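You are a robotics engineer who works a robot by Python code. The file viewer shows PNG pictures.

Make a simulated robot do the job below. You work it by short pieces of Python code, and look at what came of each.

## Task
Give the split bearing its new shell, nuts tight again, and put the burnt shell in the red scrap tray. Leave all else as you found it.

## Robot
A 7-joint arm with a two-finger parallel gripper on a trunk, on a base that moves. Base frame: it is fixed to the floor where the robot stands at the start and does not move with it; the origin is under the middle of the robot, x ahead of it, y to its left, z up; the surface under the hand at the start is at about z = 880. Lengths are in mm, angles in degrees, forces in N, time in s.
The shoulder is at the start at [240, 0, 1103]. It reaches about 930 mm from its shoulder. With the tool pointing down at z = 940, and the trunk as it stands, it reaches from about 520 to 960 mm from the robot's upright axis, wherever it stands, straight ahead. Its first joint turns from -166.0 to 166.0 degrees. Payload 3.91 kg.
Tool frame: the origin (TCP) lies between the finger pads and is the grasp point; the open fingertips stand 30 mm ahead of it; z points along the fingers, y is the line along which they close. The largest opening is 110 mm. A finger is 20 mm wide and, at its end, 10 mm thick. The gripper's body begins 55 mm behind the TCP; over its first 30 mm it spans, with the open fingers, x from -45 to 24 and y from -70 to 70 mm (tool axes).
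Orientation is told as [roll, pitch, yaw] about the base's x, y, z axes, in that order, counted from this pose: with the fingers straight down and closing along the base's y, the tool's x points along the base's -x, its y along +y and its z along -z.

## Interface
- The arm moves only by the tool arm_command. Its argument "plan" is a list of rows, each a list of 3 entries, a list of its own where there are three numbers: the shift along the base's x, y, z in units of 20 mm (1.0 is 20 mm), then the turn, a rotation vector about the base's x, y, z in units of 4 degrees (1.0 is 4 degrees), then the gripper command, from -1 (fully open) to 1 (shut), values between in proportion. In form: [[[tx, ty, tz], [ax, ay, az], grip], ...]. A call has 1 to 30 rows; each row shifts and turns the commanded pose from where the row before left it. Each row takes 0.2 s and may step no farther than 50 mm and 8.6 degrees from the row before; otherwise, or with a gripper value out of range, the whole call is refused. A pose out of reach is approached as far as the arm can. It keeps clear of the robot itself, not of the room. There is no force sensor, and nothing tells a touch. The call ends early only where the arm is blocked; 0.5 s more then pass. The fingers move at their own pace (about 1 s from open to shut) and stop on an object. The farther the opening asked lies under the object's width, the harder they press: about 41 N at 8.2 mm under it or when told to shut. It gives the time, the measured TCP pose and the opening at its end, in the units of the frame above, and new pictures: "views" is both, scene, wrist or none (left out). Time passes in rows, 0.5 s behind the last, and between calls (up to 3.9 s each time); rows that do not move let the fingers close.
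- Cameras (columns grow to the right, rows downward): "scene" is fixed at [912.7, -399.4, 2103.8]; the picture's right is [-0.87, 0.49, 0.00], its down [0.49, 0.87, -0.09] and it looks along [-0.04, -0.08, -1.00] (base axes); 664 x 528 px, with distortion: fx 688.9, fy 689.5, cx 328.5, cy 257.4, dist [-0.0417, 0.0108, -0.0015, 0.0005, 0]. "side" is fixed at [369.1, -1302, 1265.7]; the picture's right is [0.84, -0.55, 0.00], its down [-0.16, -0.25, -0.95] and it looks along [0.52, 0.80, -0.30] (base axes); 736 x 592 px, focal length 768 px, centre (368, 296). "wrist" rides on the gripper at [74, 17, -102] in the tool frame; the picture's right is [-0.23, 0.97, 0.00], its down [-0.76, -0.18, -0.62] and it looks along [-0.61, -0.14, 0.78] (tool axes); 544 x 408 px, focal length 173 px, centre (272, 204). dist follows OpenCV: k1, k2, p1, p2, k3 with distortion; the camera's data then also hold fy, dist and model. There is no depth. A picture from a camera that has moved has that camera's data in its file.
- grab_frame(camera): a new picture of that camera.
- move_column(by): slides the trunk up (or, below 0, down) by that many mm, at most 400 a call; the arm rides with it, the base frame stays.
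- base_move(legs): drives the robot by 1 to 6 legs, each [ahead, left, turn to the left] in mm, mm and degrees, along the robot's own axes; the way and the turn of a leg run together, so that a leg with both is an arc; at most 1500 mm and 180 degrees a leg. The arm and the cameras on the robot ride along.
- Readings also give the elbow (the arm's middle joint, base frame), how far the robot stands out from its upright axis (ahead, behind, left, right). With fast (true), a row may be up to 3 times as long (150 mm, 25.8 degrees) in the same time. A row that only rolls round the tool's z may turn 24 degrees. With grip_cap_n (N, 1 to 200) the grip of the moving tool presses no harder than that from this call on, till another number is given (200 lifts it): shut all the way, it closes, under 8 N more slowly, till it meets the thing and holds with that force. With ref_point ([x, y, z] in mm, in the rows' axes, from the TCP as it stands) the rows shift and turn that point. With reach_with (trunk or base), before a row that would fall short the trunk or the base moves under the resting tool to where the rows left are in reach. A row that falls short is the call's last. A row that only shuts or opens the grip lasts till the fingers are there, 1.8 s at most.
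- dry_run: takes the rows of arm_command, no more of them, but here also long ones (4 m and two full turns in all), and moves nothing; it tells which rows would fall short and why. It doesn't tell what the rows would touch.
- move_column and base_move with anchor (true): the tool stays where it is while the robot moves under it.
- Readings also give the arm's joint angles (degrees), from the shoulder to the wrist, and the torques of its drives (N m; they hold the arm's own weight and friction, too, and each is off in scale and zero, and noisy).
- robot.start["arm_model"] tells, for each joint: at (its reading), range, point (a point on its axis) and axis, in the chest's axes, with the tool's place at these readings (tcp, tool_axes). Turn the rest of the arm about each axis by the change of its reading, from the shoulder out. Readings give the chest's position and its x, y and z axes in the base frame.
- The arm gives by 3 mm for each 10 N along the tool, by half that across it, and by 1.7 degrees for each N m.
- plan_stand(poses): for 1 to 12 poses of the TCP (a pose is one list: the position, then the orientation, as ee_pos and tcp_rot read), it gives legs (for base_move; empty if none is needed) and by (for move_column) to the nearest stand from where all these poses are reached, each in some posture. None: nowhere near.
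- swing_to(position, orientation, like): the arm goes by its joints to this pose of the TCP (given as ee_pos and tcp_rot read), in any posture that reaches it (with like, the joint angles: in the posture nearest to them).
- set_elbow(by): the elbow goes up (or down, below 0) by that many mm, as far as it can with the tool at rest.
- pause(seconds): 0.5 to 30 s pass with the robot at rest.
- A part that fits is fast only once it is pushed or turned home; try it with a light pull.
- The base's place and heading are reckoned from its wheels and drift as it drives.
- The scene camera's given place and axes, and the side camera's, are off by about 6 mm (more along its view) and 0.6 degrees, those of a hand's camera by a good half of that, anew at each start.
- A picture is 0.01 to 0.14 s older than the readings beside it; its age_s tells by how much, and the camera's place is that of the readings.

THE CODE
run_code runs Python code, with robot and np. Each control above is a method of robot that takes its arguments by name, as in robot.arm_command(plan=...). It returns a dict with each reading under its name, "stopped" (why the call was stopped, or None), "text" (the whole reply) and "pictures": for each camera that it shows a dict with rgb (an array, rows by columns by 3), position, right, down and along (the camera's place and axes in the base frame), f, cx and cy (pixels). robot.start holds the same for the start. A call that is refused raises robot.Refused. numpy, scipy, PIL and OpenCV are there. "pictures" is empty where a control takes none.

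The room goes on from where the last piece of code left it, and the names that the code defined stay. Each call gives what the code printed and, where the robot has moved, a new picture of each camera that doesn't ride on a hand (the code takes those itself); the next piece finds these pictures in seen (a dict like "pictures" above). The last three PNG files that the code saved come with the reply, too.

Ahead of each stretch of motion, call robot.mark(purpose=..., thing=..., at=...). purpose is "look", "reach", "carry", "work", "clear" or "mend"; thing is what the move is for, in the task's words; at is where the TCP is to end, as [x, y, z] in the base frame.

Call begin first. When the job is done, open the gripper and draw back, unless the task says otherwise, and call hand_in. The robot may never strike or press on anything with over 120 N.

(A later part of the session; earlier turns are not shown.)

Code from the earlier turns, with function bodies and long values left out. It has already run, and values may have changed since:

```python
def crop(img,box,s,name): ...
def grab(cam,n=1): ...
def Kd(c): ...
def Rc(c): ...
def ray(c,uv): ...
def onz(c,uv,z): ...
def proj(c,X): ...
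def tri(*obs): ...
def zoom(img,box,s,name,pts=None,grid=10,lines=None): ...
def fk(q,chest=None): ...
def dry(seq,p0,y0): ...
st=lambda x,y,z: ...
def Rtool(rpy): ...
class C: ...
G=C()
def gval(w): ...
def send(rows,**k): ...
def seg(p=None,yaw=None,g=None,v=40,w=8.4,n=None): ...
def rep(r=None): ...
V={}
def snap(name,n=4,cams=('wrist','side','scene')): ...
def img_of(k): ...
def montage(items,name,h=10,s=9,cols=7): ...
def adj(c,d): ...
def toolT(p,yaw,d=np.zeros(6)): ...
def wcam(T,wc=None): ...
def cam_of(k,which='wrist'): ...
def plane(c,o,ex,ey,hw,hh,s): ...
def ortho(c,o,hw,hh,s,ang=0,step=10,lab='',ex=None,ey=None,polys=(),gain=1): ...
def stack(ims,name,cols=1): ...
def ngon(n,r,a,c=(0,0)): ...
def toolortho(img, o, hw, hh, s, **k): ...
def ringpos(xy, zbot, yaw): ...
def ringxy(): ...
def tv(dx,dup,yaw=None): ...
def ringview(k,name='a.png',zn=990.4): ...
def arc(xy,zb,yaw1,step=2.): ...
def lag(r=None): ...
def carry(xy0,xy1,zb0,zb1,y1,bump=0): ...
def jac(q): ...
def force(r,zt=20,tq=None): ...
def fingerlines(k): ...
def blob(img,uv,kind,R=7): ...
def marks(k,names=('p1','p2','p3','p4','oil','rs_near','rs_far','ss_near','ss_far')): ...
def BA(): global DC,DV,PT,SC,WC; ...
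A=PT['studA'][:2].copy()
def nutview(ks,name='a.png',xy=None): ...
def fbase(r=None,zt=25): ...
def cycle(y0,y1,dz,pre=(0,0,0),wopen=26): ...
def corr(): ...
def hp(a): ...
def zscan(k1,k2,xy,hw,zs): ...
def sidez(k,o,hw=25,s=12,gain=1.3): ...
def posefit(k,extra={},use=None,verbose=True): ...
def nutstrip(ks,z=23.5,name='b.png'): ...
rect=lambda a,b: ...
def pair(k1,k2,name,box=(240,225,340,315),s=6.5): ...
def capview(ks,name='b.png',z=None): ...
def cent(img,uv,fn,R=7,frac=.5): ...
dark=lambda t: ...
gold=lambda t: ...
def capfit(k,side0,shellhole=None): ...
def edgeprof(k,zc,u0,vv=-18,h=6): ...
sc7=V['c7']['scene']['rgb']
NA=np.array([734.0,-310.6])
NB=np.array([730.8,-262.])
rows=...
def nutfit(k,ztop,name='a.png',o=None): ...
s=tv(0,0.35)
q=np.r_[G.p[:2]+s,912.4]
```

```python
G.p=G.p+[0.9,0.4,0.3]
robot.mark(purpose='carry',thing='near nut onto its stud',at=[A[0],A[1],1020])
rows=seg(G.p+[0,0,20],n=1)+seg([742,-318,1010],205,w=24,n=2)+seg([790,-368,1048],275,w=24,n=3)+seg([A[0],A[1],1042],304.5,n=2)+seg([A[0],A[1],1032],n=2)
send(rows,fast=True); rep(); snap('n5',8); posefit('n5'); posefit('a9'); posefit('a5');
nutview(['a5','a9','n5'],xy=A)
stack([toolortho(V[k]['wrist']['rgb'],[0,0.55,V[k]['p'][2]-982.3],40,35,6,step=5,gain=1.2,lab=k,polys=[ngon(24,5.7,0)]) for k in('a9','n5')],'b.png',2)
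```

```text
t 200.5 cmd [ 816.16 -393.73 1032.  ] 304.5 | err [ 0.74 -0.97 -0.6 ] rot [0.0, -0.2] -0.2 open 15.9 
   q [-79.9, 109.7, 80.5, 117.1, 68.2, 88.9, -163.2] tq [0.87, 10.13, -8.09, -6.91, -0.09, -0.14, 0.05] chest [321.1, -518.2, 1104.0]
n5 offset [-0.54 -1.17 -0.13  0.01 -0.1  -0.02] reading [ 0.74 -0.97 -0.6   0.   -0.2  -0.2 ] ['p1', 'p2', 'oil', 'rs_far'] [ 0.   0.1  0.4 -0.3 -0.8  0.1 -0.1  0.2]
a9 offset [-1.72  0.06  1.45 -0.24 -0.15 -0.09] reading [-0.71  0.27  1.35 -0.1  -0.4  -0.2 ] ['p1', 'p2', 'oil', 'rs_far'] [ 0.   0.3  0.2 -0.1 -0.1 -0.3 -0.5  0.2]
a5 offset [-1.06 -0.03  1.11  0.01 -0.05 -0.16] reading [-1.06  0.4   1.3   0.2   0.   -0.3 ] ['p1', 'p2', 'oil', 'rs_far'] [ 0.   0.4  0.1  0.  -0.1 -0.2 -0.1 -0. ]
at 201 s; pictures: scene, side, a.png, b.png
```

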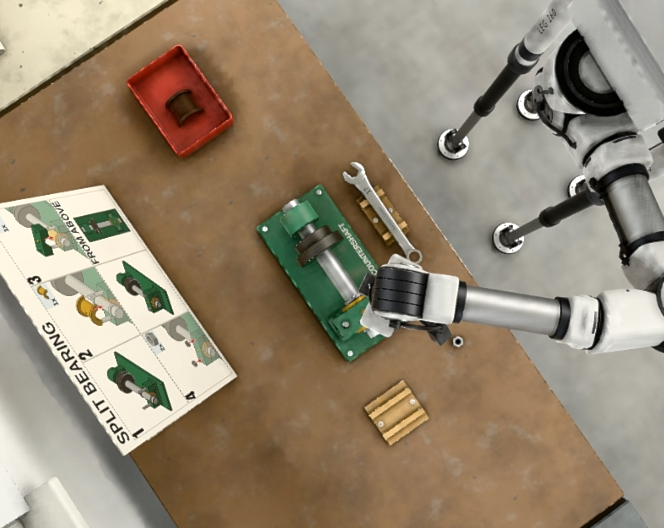

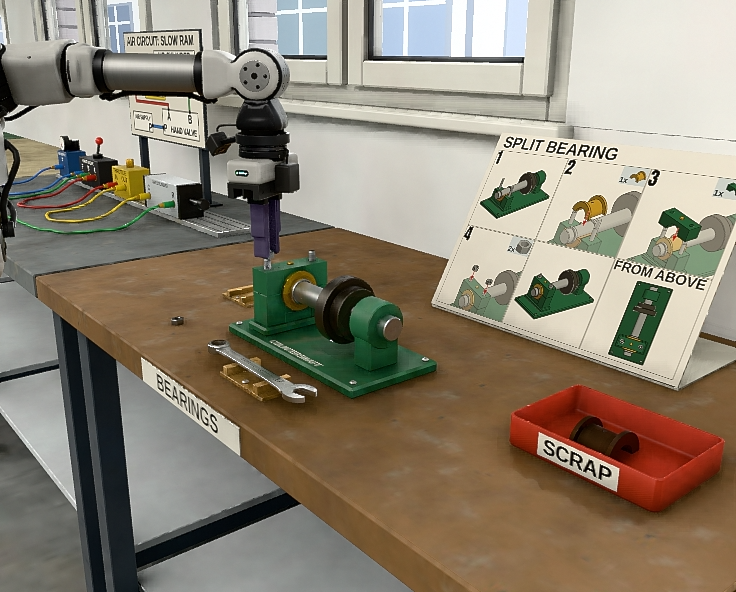

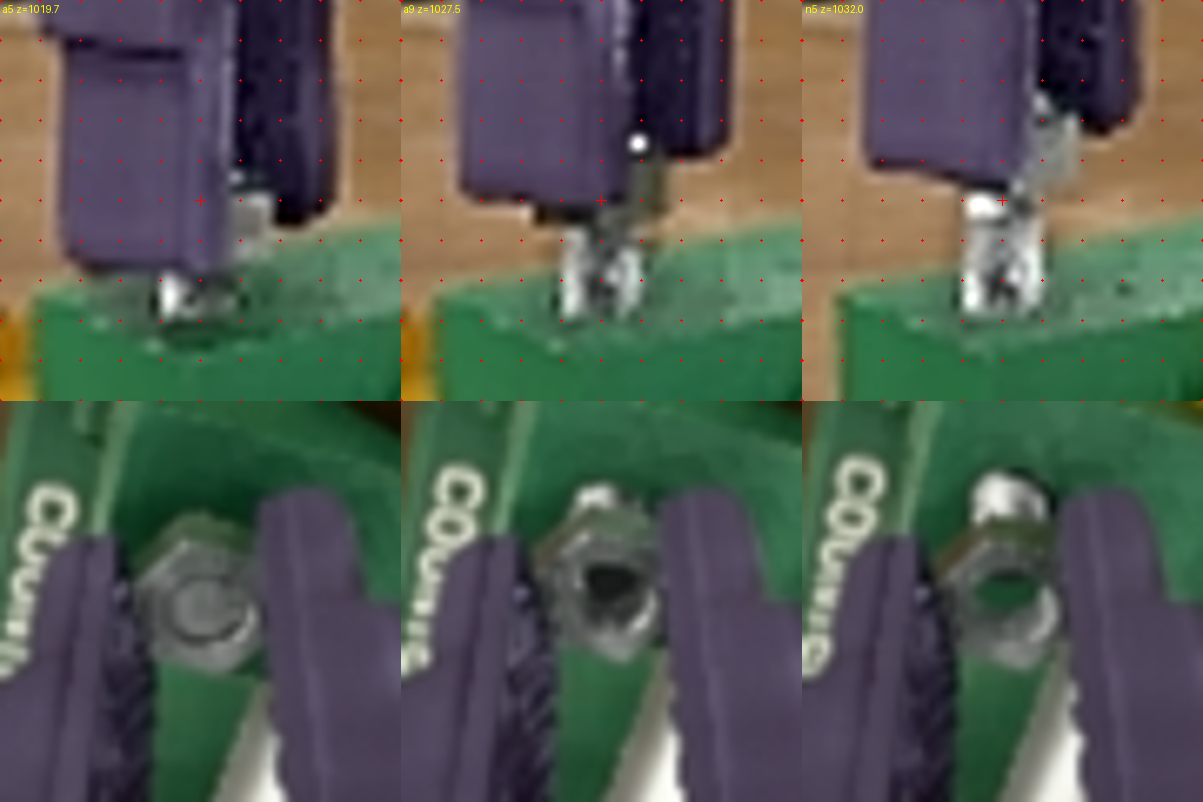

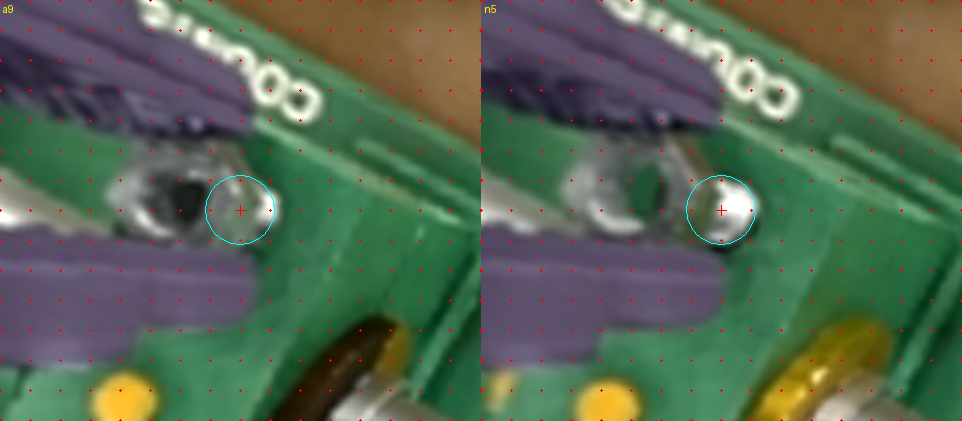

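```python
for k in('n5','a9','a5'): print(V[k]['p']+posefit(k,use=('p1','p2','rs_far','rs_near','p4'),verbose=False)[:3])
G.p=G.p+[0,-1.2,-0.3]
send(seg([A[0],A[1],1029.5],n=1)+seg([A[0],A[1],1024],n=3)); rep(); print(fbase()); snap('n6',6); posefit('n6',use=('p1','p2','rs_far','rs_near','p4'))
nutview(['a5','n5','n6'],xy=A)
```

```text
[ 816.11 -394.66 1031.96]
[ 815.46 -393.82 1029.21]
[ 815.72 -393.8  1021.03]
t 201.6 cmd [ 816.16 -393.73 1024.  ] 304.5 | err [-1.56  1.43  1.7 ] rot [0.1, -0.2] -0.2 open 15.9 
   q [-80.1, 109.3, 81.3, 117.5, 68.9, 88.3, -163.1] tq [0.47, 9.73, -8.07, -6.22, -0.09, -0.13, -0.05] chest [321.0, -518.2, 1104.1]
(array([ 0.05, -0.15]), np.float64(0.009996855330556026))
n6 offset [-0.95  0.86  1.96 -0.04 -0.15 -0.1 ] reading [-1.56  1.43  1.7   0.1  -0.2  -0.2 ] ['p1', 'p2', 'rs_far'] [ 0.1  0.3  0.1 -0.1 -0.1  0.1]
at 202 s; pictures: scene, side, a.png
```

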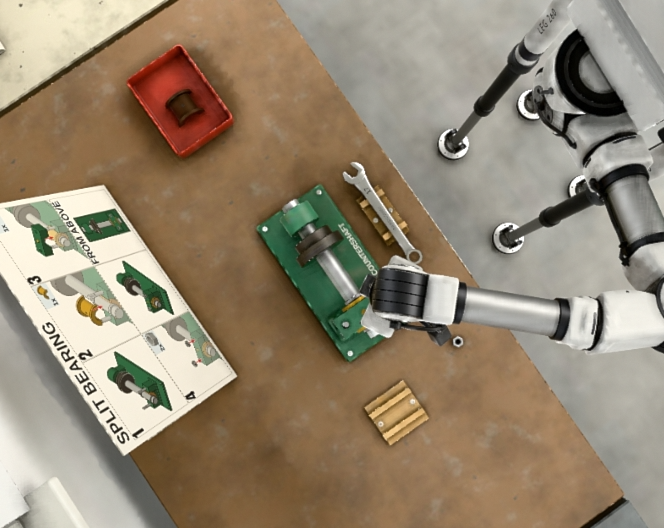

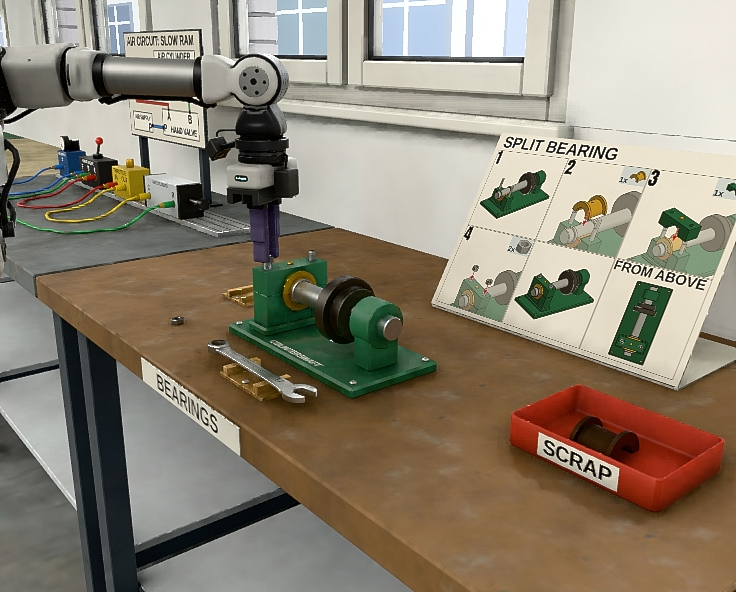

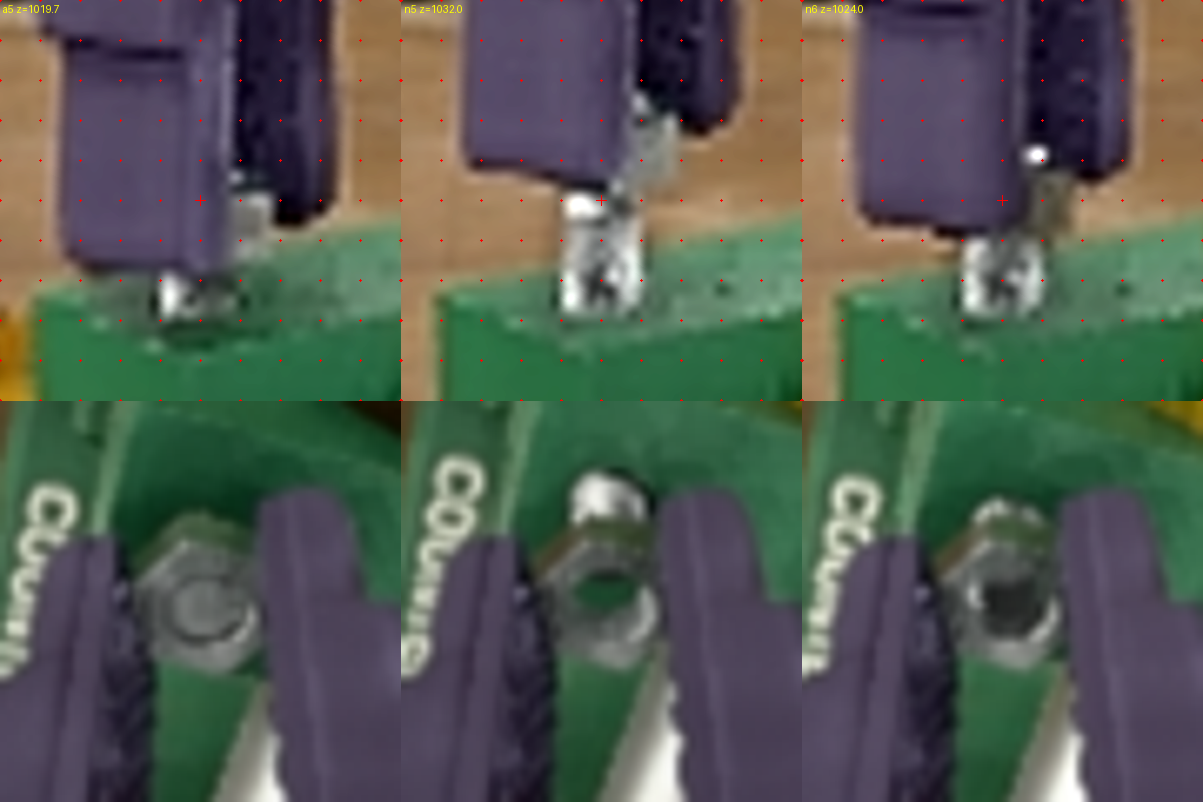

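```python
G.p=G.p+[-0.5,0.8,1.9]
robot.mark(purpose='work',thing='screw the near nut on',at=[A[0],A[1],1014.5])
send(seg([A[0],A[1],1020.0],n=3)); rep(); print(fbase()); snap('n7',6); posefit('n7',use=('p1','p2','rs_far','rs_near','p4'))
send(seg(G.p+[0,0,-1.25],4.5,w=23.9),fast=True); rep(); print(fbase()); snap('n8',6); posefit('n8',use=('p1','p2','rs_far','rs_near','p4'))
nutview(['a5','n7','n8'],xy=A); nutstrip(['a3','a4','a5','n6','n7','n8'])
```

```text
t 202.3 cmd [ 816.16 -393.73 1020.  ] 304.5 | err [-0.76  1.03  2.3 ] rot [0.1, -0.2] -0.2 open 15.9 
   q [-80.0, 109.1, 81.7, 117.7, 69.4, 88.0, -163.3] tq [1.37, 9.19, -5.77, -4.96, -0.43, -0.13, -0.04] chest [320.8, -518.1, 1104.2]
(array([-0.88, -1.3 ]), np.float64(-4.725982297505055e-05))
n7 offset [-0.73  0.56  2.42 -0.03 -0.08 -0.07] reading [-0.76  1.03  2.3   0.1  -0.2  -0.2 ] ['p1', 'p2', 'rs_far'] [ 0.   0.2  0.  -0.1 -0.1  0. ]
t 205.4 cmd [ 816.16 -393.73 1018.75] 4.5 | err [-0.36  0.23  2.15] rot [-0.3, 0.0] 0.0 open 15.9 
   q [-78.1, 100.1, 76.3, 117.6, 74.5, 97.1, 133.8] tq [-0.21, 9.32, -6.22, -4.63, 0.51, -0.2, -0.05] chest [319.7, -519.2, 1098.9]
(array([2.01, 1.6 ]), np.float64(0.010010158268827457))
n8 offset [-0.68 -0.33  1.99 -0.19  0.05  0.09] reading [-0.36  0.23  2.15 -0.3   0.    0.  ] ['p1', 'rs_far', 'rs_near', 'p4'] [-0.1 -0.1 -0.1 -0.6 -0.   0.4  0.1 -0. ]
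at 205 s; pictures: scene, side, a.png, b.png
```

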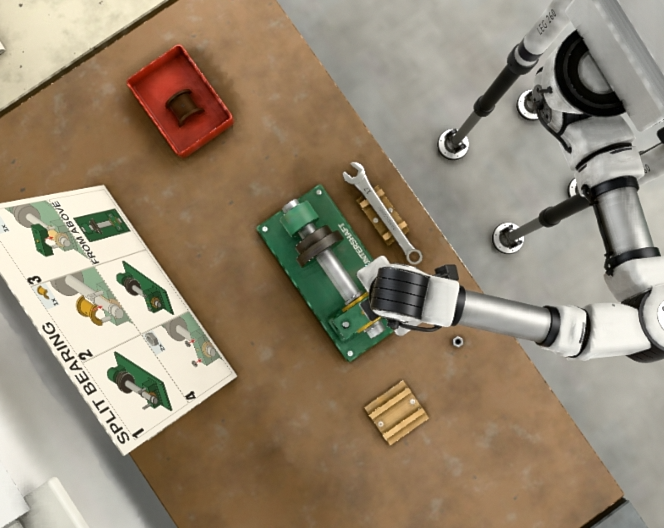

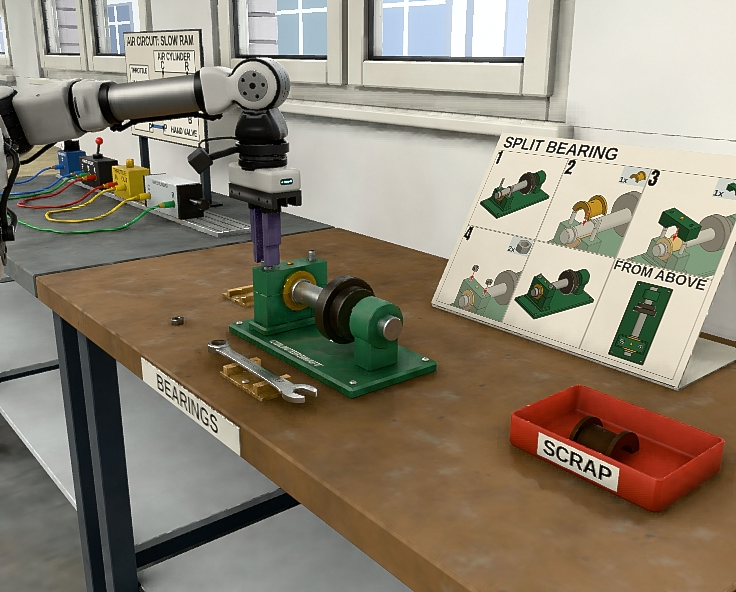

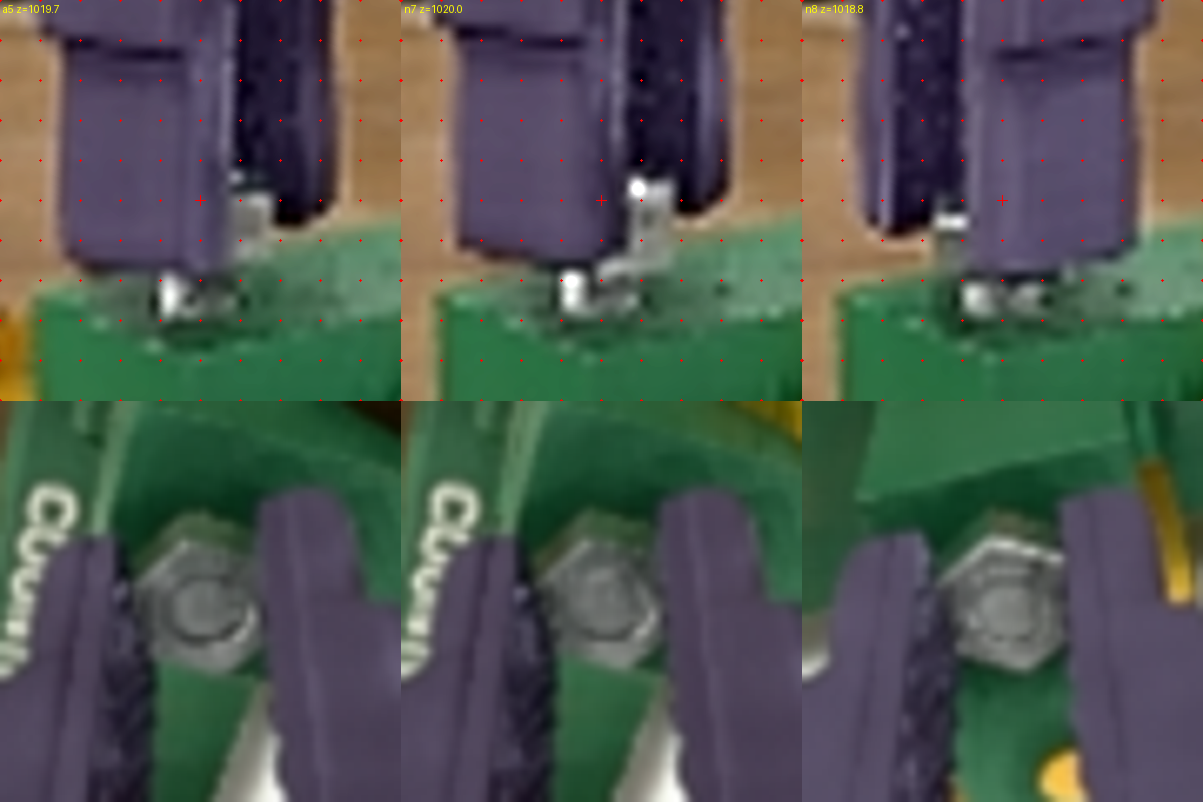

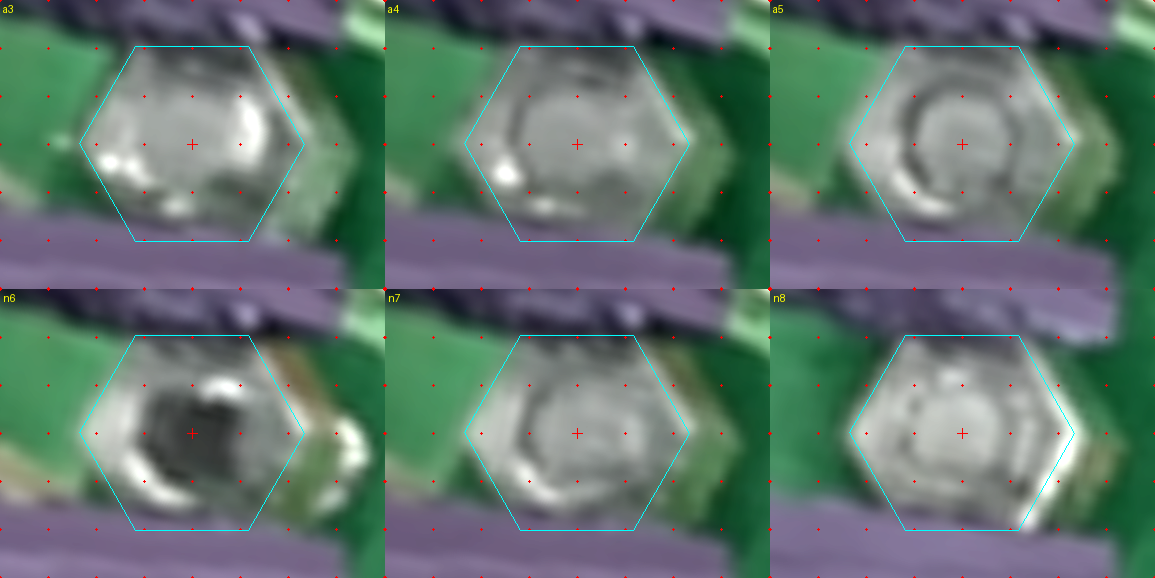

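```python
USE=('p1','p2','rs_far','rs_near','p4')
c=corr(); cycle(304.5,4.5,-1.25,pre=(c[0],c[1],1.3)); snap('n9',4,('wrist','side')); posefit('n9',use=USE)
c=corr(); cycle(304.5,4.5,-1.25,pre=(c[0],c[1],0)); snap('n10',4,('wrist','side')); posefit('n10',use=USE)
nutview(['n8','n9','n10'],xy=A); nutstrip(['n8','n9','n10','v19','v20','a2'])
```

```text
t 212.3 cmd [ 815.96 -393.89 1018.8 ] err [ 0.34 -0.11 -1.8 ] yaw err -0.3 open 15.9 F [-0.02  0.43] M 0.01 q7 133.5 tq [11.06, -8.46, -4.88]
n9 offset [ 0.15 -0.27 -1.27 -0.19  0.1  -0.07] reading [ 0.34 -0.11 -1.8  -0.2   0.1  -0.3 ] ['p1', 'rs_far', 'rs_near', 'p4'] [ 0.2 -0.  -0.3 -0.5 -0.   0.4  0.   0.1]
t 219.0 cmd [ 815.97 -393.93 1017.55] err [-0.87  0.23  0.15] yaw err -0.4 open 15.9 F [1.46 2.92] M -0.04 q7 133.5 tq [10.47, -8.64, -6.23]
n10 offset [-0.84 -0.24  0.05 -0.15  0.02 -0.18] reading [-0.87  0.23  0.15 -0.3   0.   -0.4 ] ['p1', 'rs_far', 'rs_near', 'p4'] [-0.   0.1 -0.1 -0.4 -0.   0.4  0.1 -0.1]
at 219 s; pictures: scene, side, a.png, b.png
```

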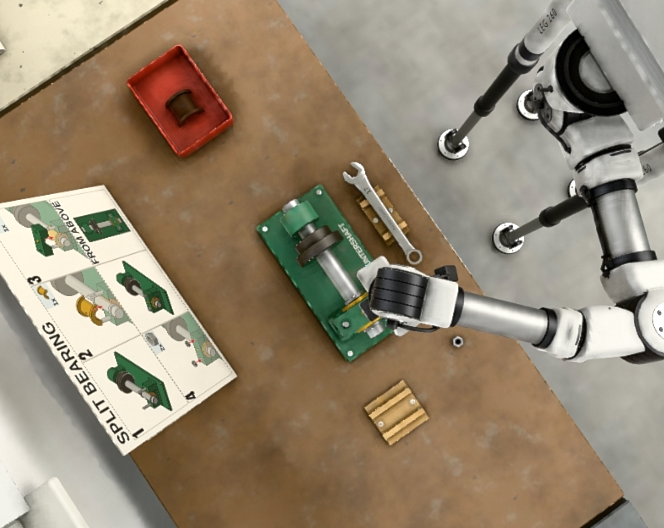

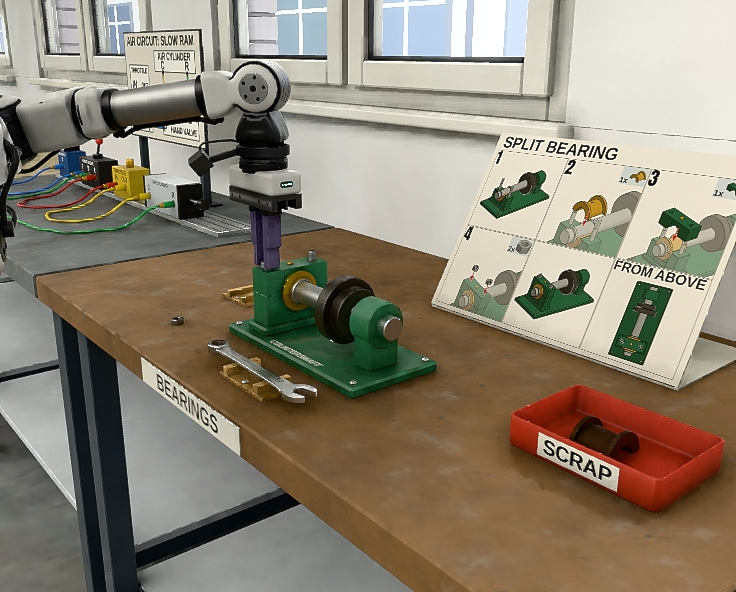

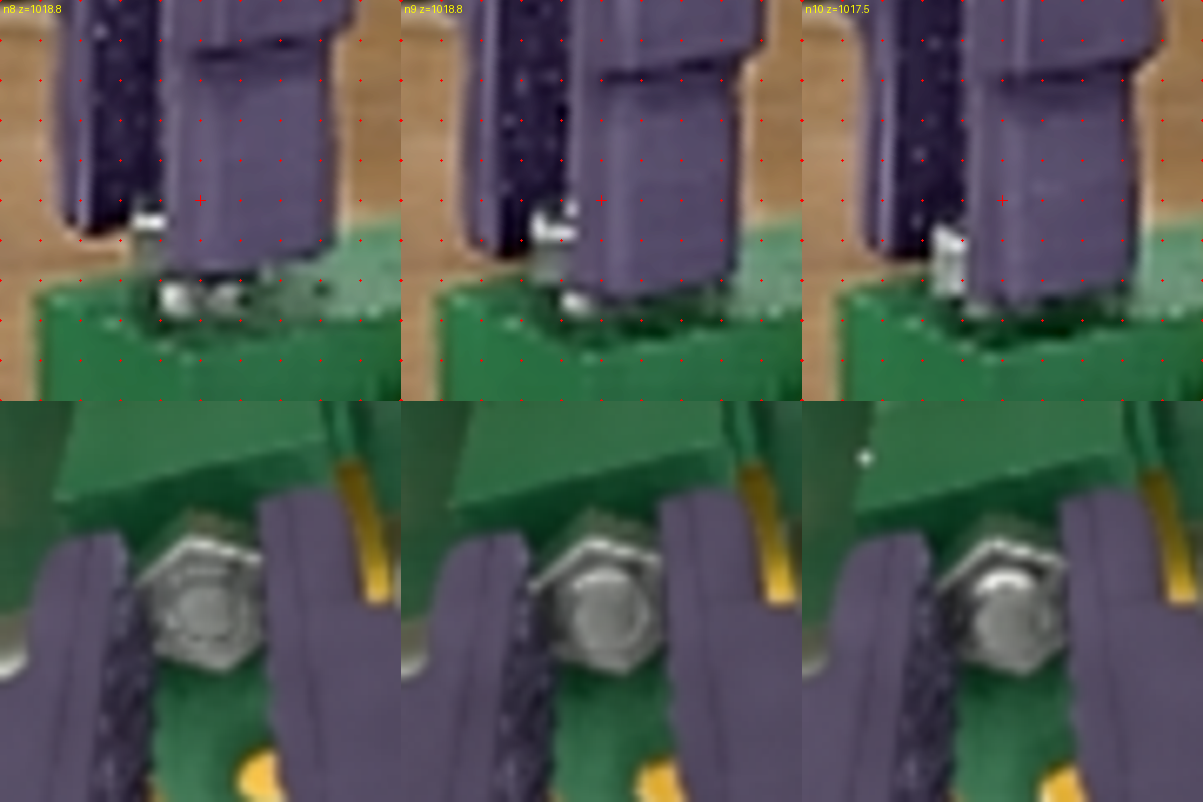

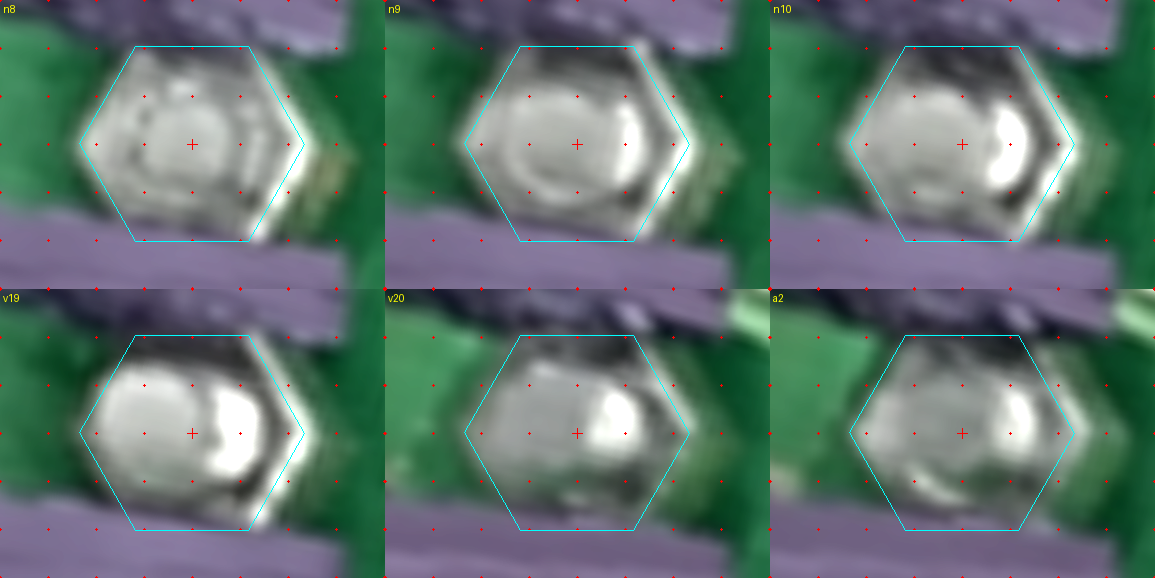

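```python
c=corr(); cycle(304.5,4.5,-1.25,pre=(c[0],c[1],-0.5)); snap('n11',4,('wrist','side')); posefit('n11',use=USE)
c=corr(); cycle(304.5,184.5,-0.5,pre=(c[0],c[1],0)); snap('n12',4,('wrist','side'))
nutview(['v19','n11','n12'],xy=A); nutstrip(['v19','n11','n12'])
```

```text
t 225.9 cmd [ 815.82 -394.22 1015.8 ] err [-0.52  1.12  0.  ] yaw err -0.4 open 15.9 F [2.73 2.76] M -0.05 q7 134.0 tq [10.76, -8.68, -6.58]
n11 offset [-0.57  0.21 -0.31 -0.02  0.2  -0.17] reading [-0.52  1.12  0.    0.    0.4  -0.4 ] ['p1', 'rs_far', 'rs_near', 'p4'] [-0.1 -0.  -0.1 -0.4  0.   0.6  0.  -0.1]
t 231.2 cmd [ 815.55 -394.5  1015.3 ] err [0.85 1.2  0.3 ] yaw err -0.3 open 15.9 F [-4.61 -0.17] M 0.03 q7 -46.7 tq [9.64, -7.49, -3.41]
at 231 s; pictures: scene, side, a.png, b.png
```

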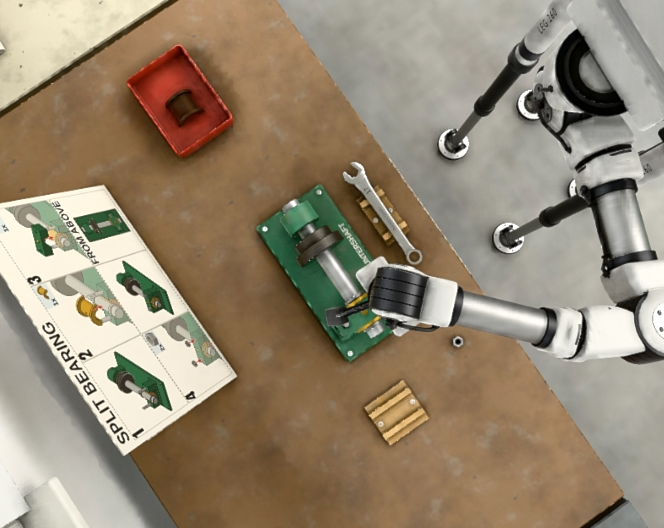

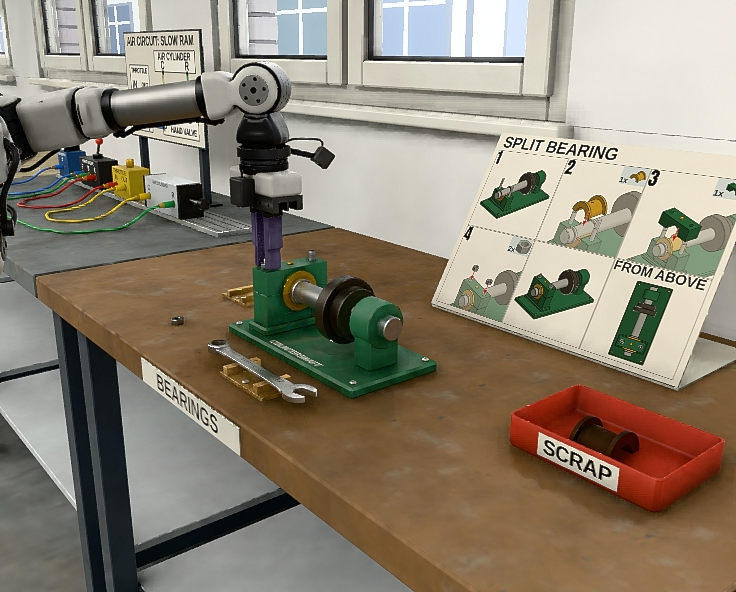

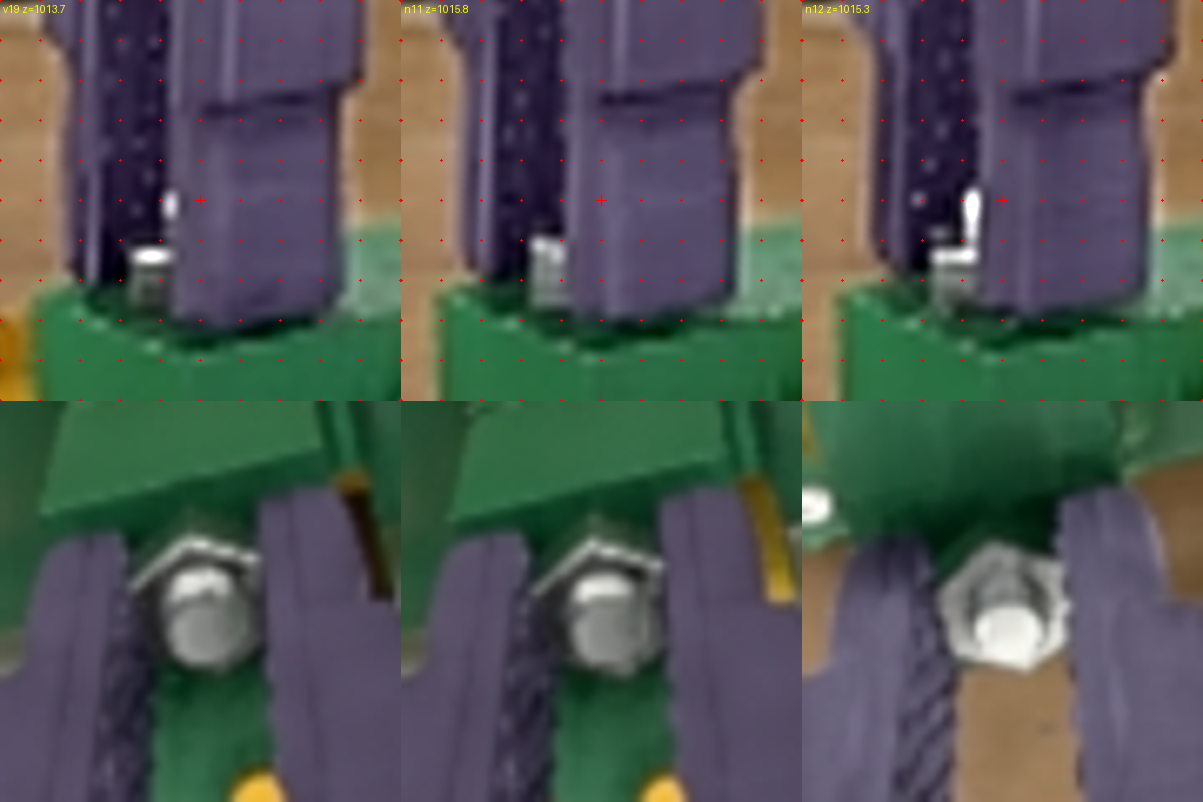

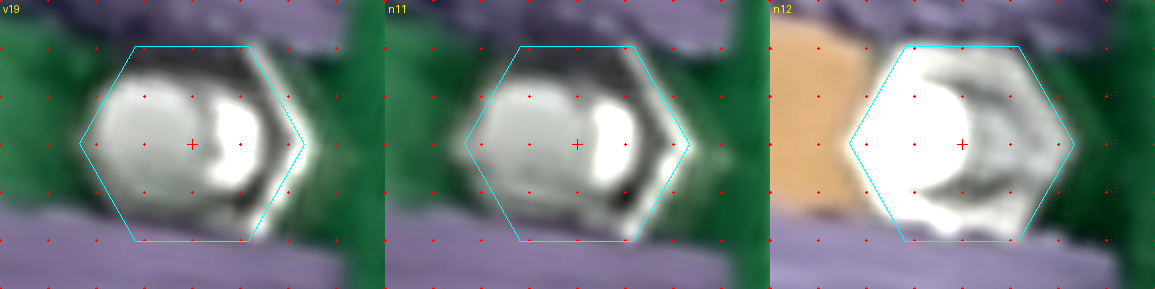

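```python
def rundown(step=20,ymin=4.5,lim=0.16):
    while G.yaw-step>=ymin-1e-6:
        r=send(seg(G.p+[0,0,-step/240],G.yaw-step,n=1),fast=True); f,m=fbase()
        ye=(r['tcp_rot'][2]-G.yaw+180)%360-180
        print('t',r['time'],'yaw',round(G.yaw,1),'err',round(ye,1),'open',r['opening'],'M',round(m,2),'F',f)
        if m<-lim or r['opening']>16.5: return True
    return False
G.p=G.p+[-0.2,0.2,0]
print(rundown()); snap('n13',4); nutview(['n12','n13'],xy=A); nutstrip(['n12','n13'])
```

```text
t 231.8 yaw 164.5 err -0.1 open 15.9 M 0.04 F [-1.9  1.2]
t 232.4 yaw 144.5 err -0.3 open 15.9 M -0.04 F [-1.82  1.62]
t 233.2 yaw 124.5 err -0.3 open 15.9 M -0.03 F [-3.5   0.85]
t 233.7 yaw 104.5 err -0.2 open 15.9 M -0.09 F [-2.07  1.6 ]
t 234.3 yaw 84.5 err -0.2 open 15.9 M -0.03 F [-1.05  2.73]
t 234.9 yaw 64.5 err 0.0 open 15.9 M -0.12 F [-0.8   3.89]
t 235.5 yaw 44.5 err 0.5 open 16.1 M -0.49 F [-1.82  3.73]
True
at 236 s; pictures: scene, side, a.png, b.png
```

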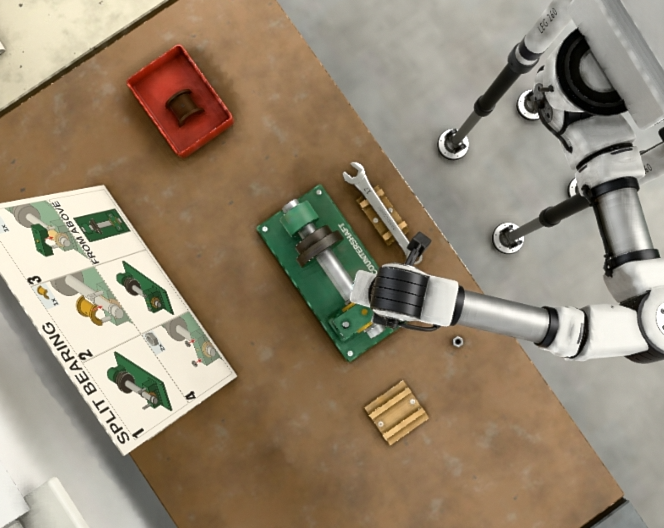

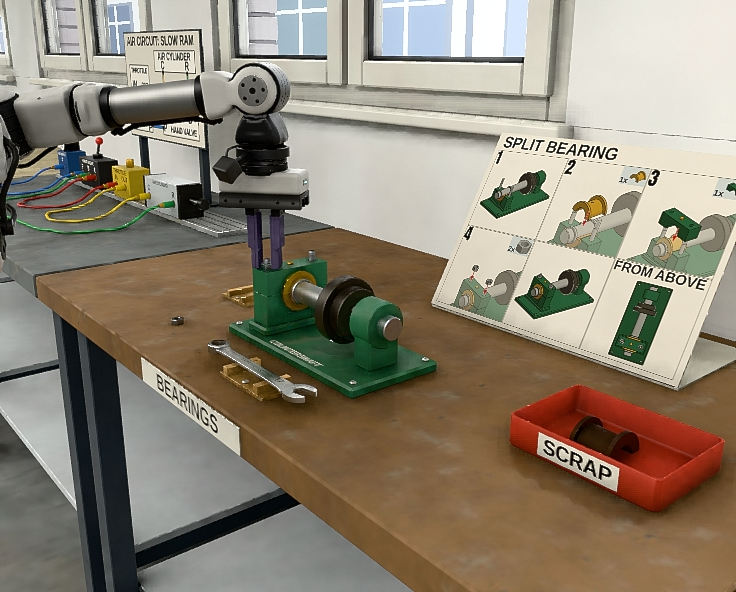

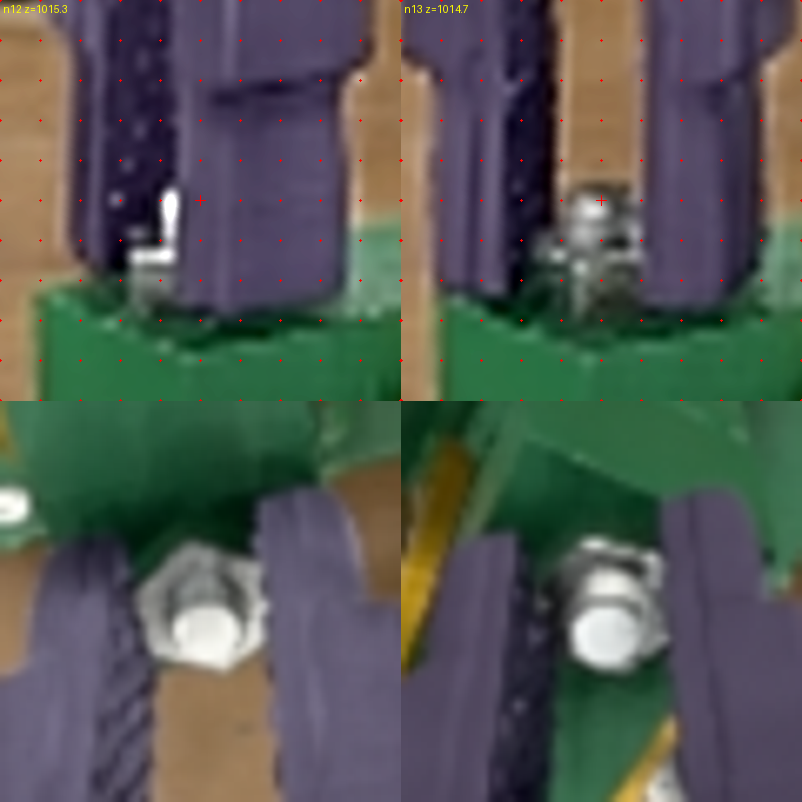

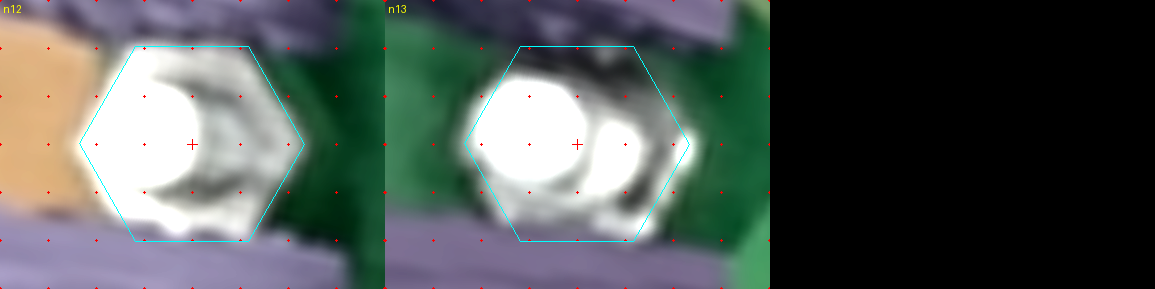

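```python
robot.mark(purpose='clear',thing='near nut',at=[A[0],A[1],1040])
send(seg(g=27)); snap('n14',6,('wrist','side')); d=posefit('n14',use=USE)
G.p=G.p+[d[0],d[1],d[2]]*np.array([.7,.7,.7])
robot.mark(purpose='reach',thing='far nut on the table',at=[NB[0],NB[1],912.3])
rows=seg(G.p+[0,0,22],n=1)+seg([795,-360,1046],90,w=24,n=2)+seg([745,-280,1010],170,w=24,n=4)+seg([NB[0],NB[1],970],184.5,n=1)+seg([NB[0],NB[1],930],n=2)
send(rows,fast=True); rep(); snap('n15',6); posefit('n15')
nutfit('n15',889.1); zoom(V['n15']['side'],(135,272,215,337),12,'b.png',lines=fingerlines('n15')); nutstrip(['n14'],24.5,'c.png')
```

```text
n14 offset [ 0.63 -0.03  0.84 -0.04 -0.02 -0.01] reading [ 0.45 -0.1   0.78 -0.1   0.    0.  ] ['p1'] [-0.   0.1]
t 238.9 cmd [ 730.8 -262.   930. ] 184.5 | err [-0.6  2.1 -1.6] rot [0.1, -0.2] -0.1 open 27.3 
   q [-101.9, 103.9, 92.4, 123.2, 79.5, 80.5, -24.7] tq [0.09, 10.43, -8.3, -4.54, 0.01, -0.21, -0.04] chest [320.4, -518.4, 1102.8]
n15 offset [-0.6   2.1  -1.6   0.05 -0.1  -0.05] reading [-0.6  2.1 -1.6  0.1 -0.2 -0.1] [] []
at 239 s; pictures: scene, side, a.png, b.png, c.png
```

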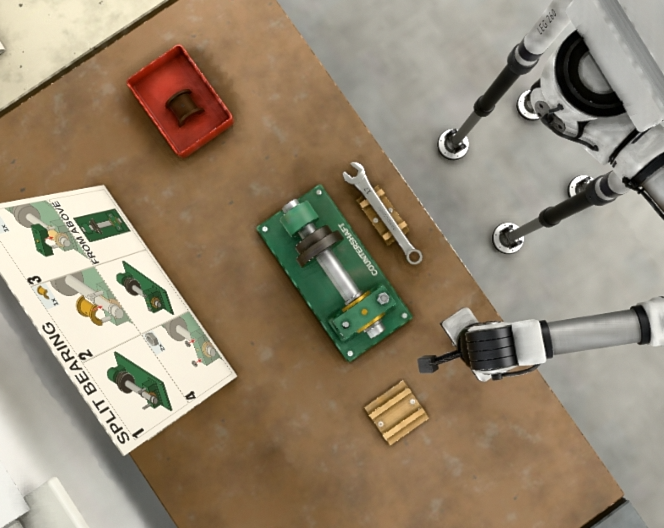

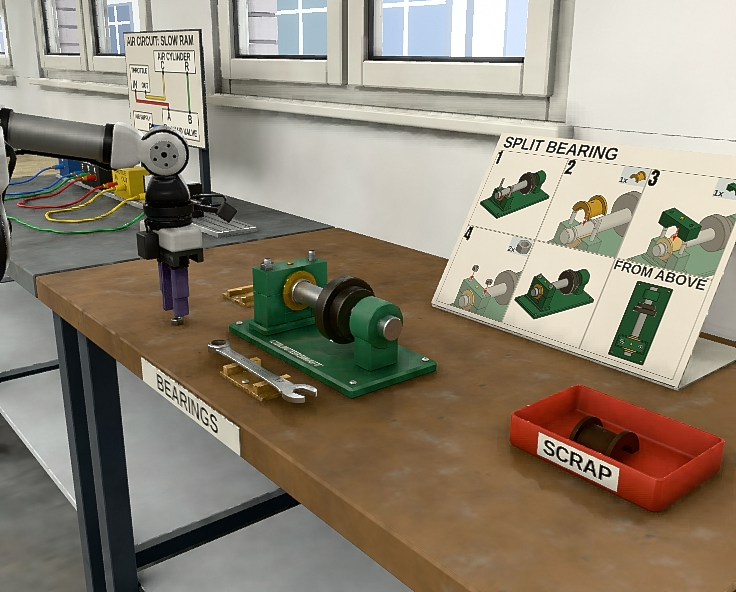

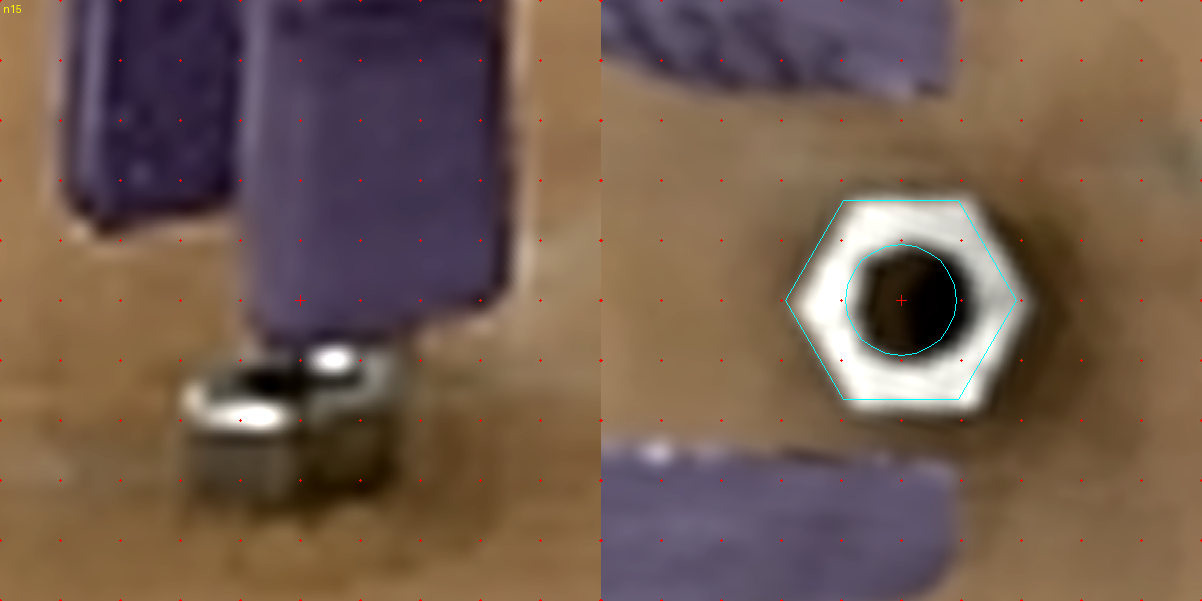

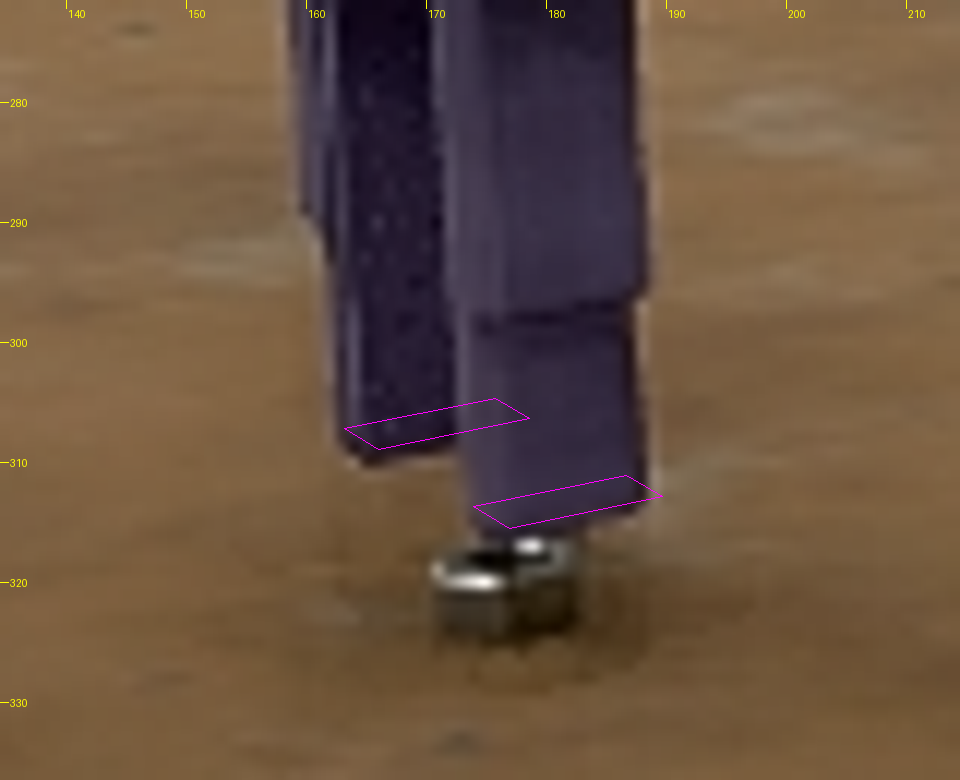

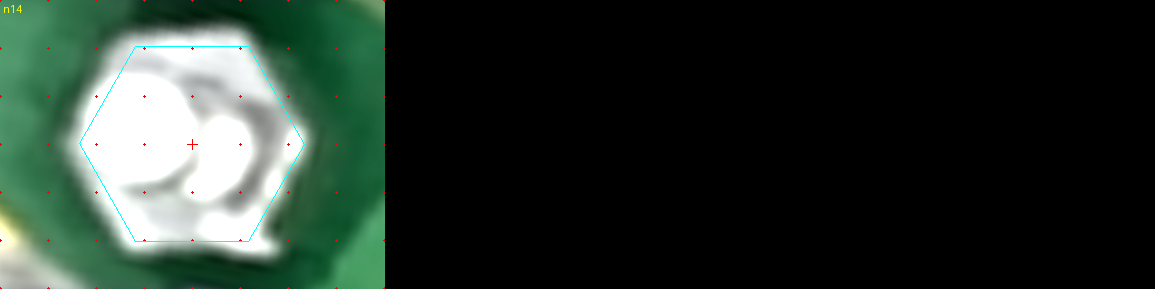

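```python
G.p=G.p+[0,0,-2.0]; s=tv(2.0,-0.25); q=np.r_[G.p[:2]+s,912.4]
send(seg(q+[0,0,6],n=1)+seg(q,n=2)+seg(g=0)); rep(); snap('n16',6)
nutfit('n16',889.1)
```

```text
t 240.5 cmd [ 732.81 -262.09  912.4 ] 184.5 | err [1.09 1.89 0.1 ] rot [0.0, -0.2] -0.1 open 16.1 
   q [-100.9, 102.8, 94.6, 122.9, 81.6, 79.3, -25.2] tq [0.63, 10.13, -8.25, -4.27, -0.13, -0.07, -0.03] chest [320.3, -518.5, 1102.8]
at 241 s; pictures: scene, side, a.png
```

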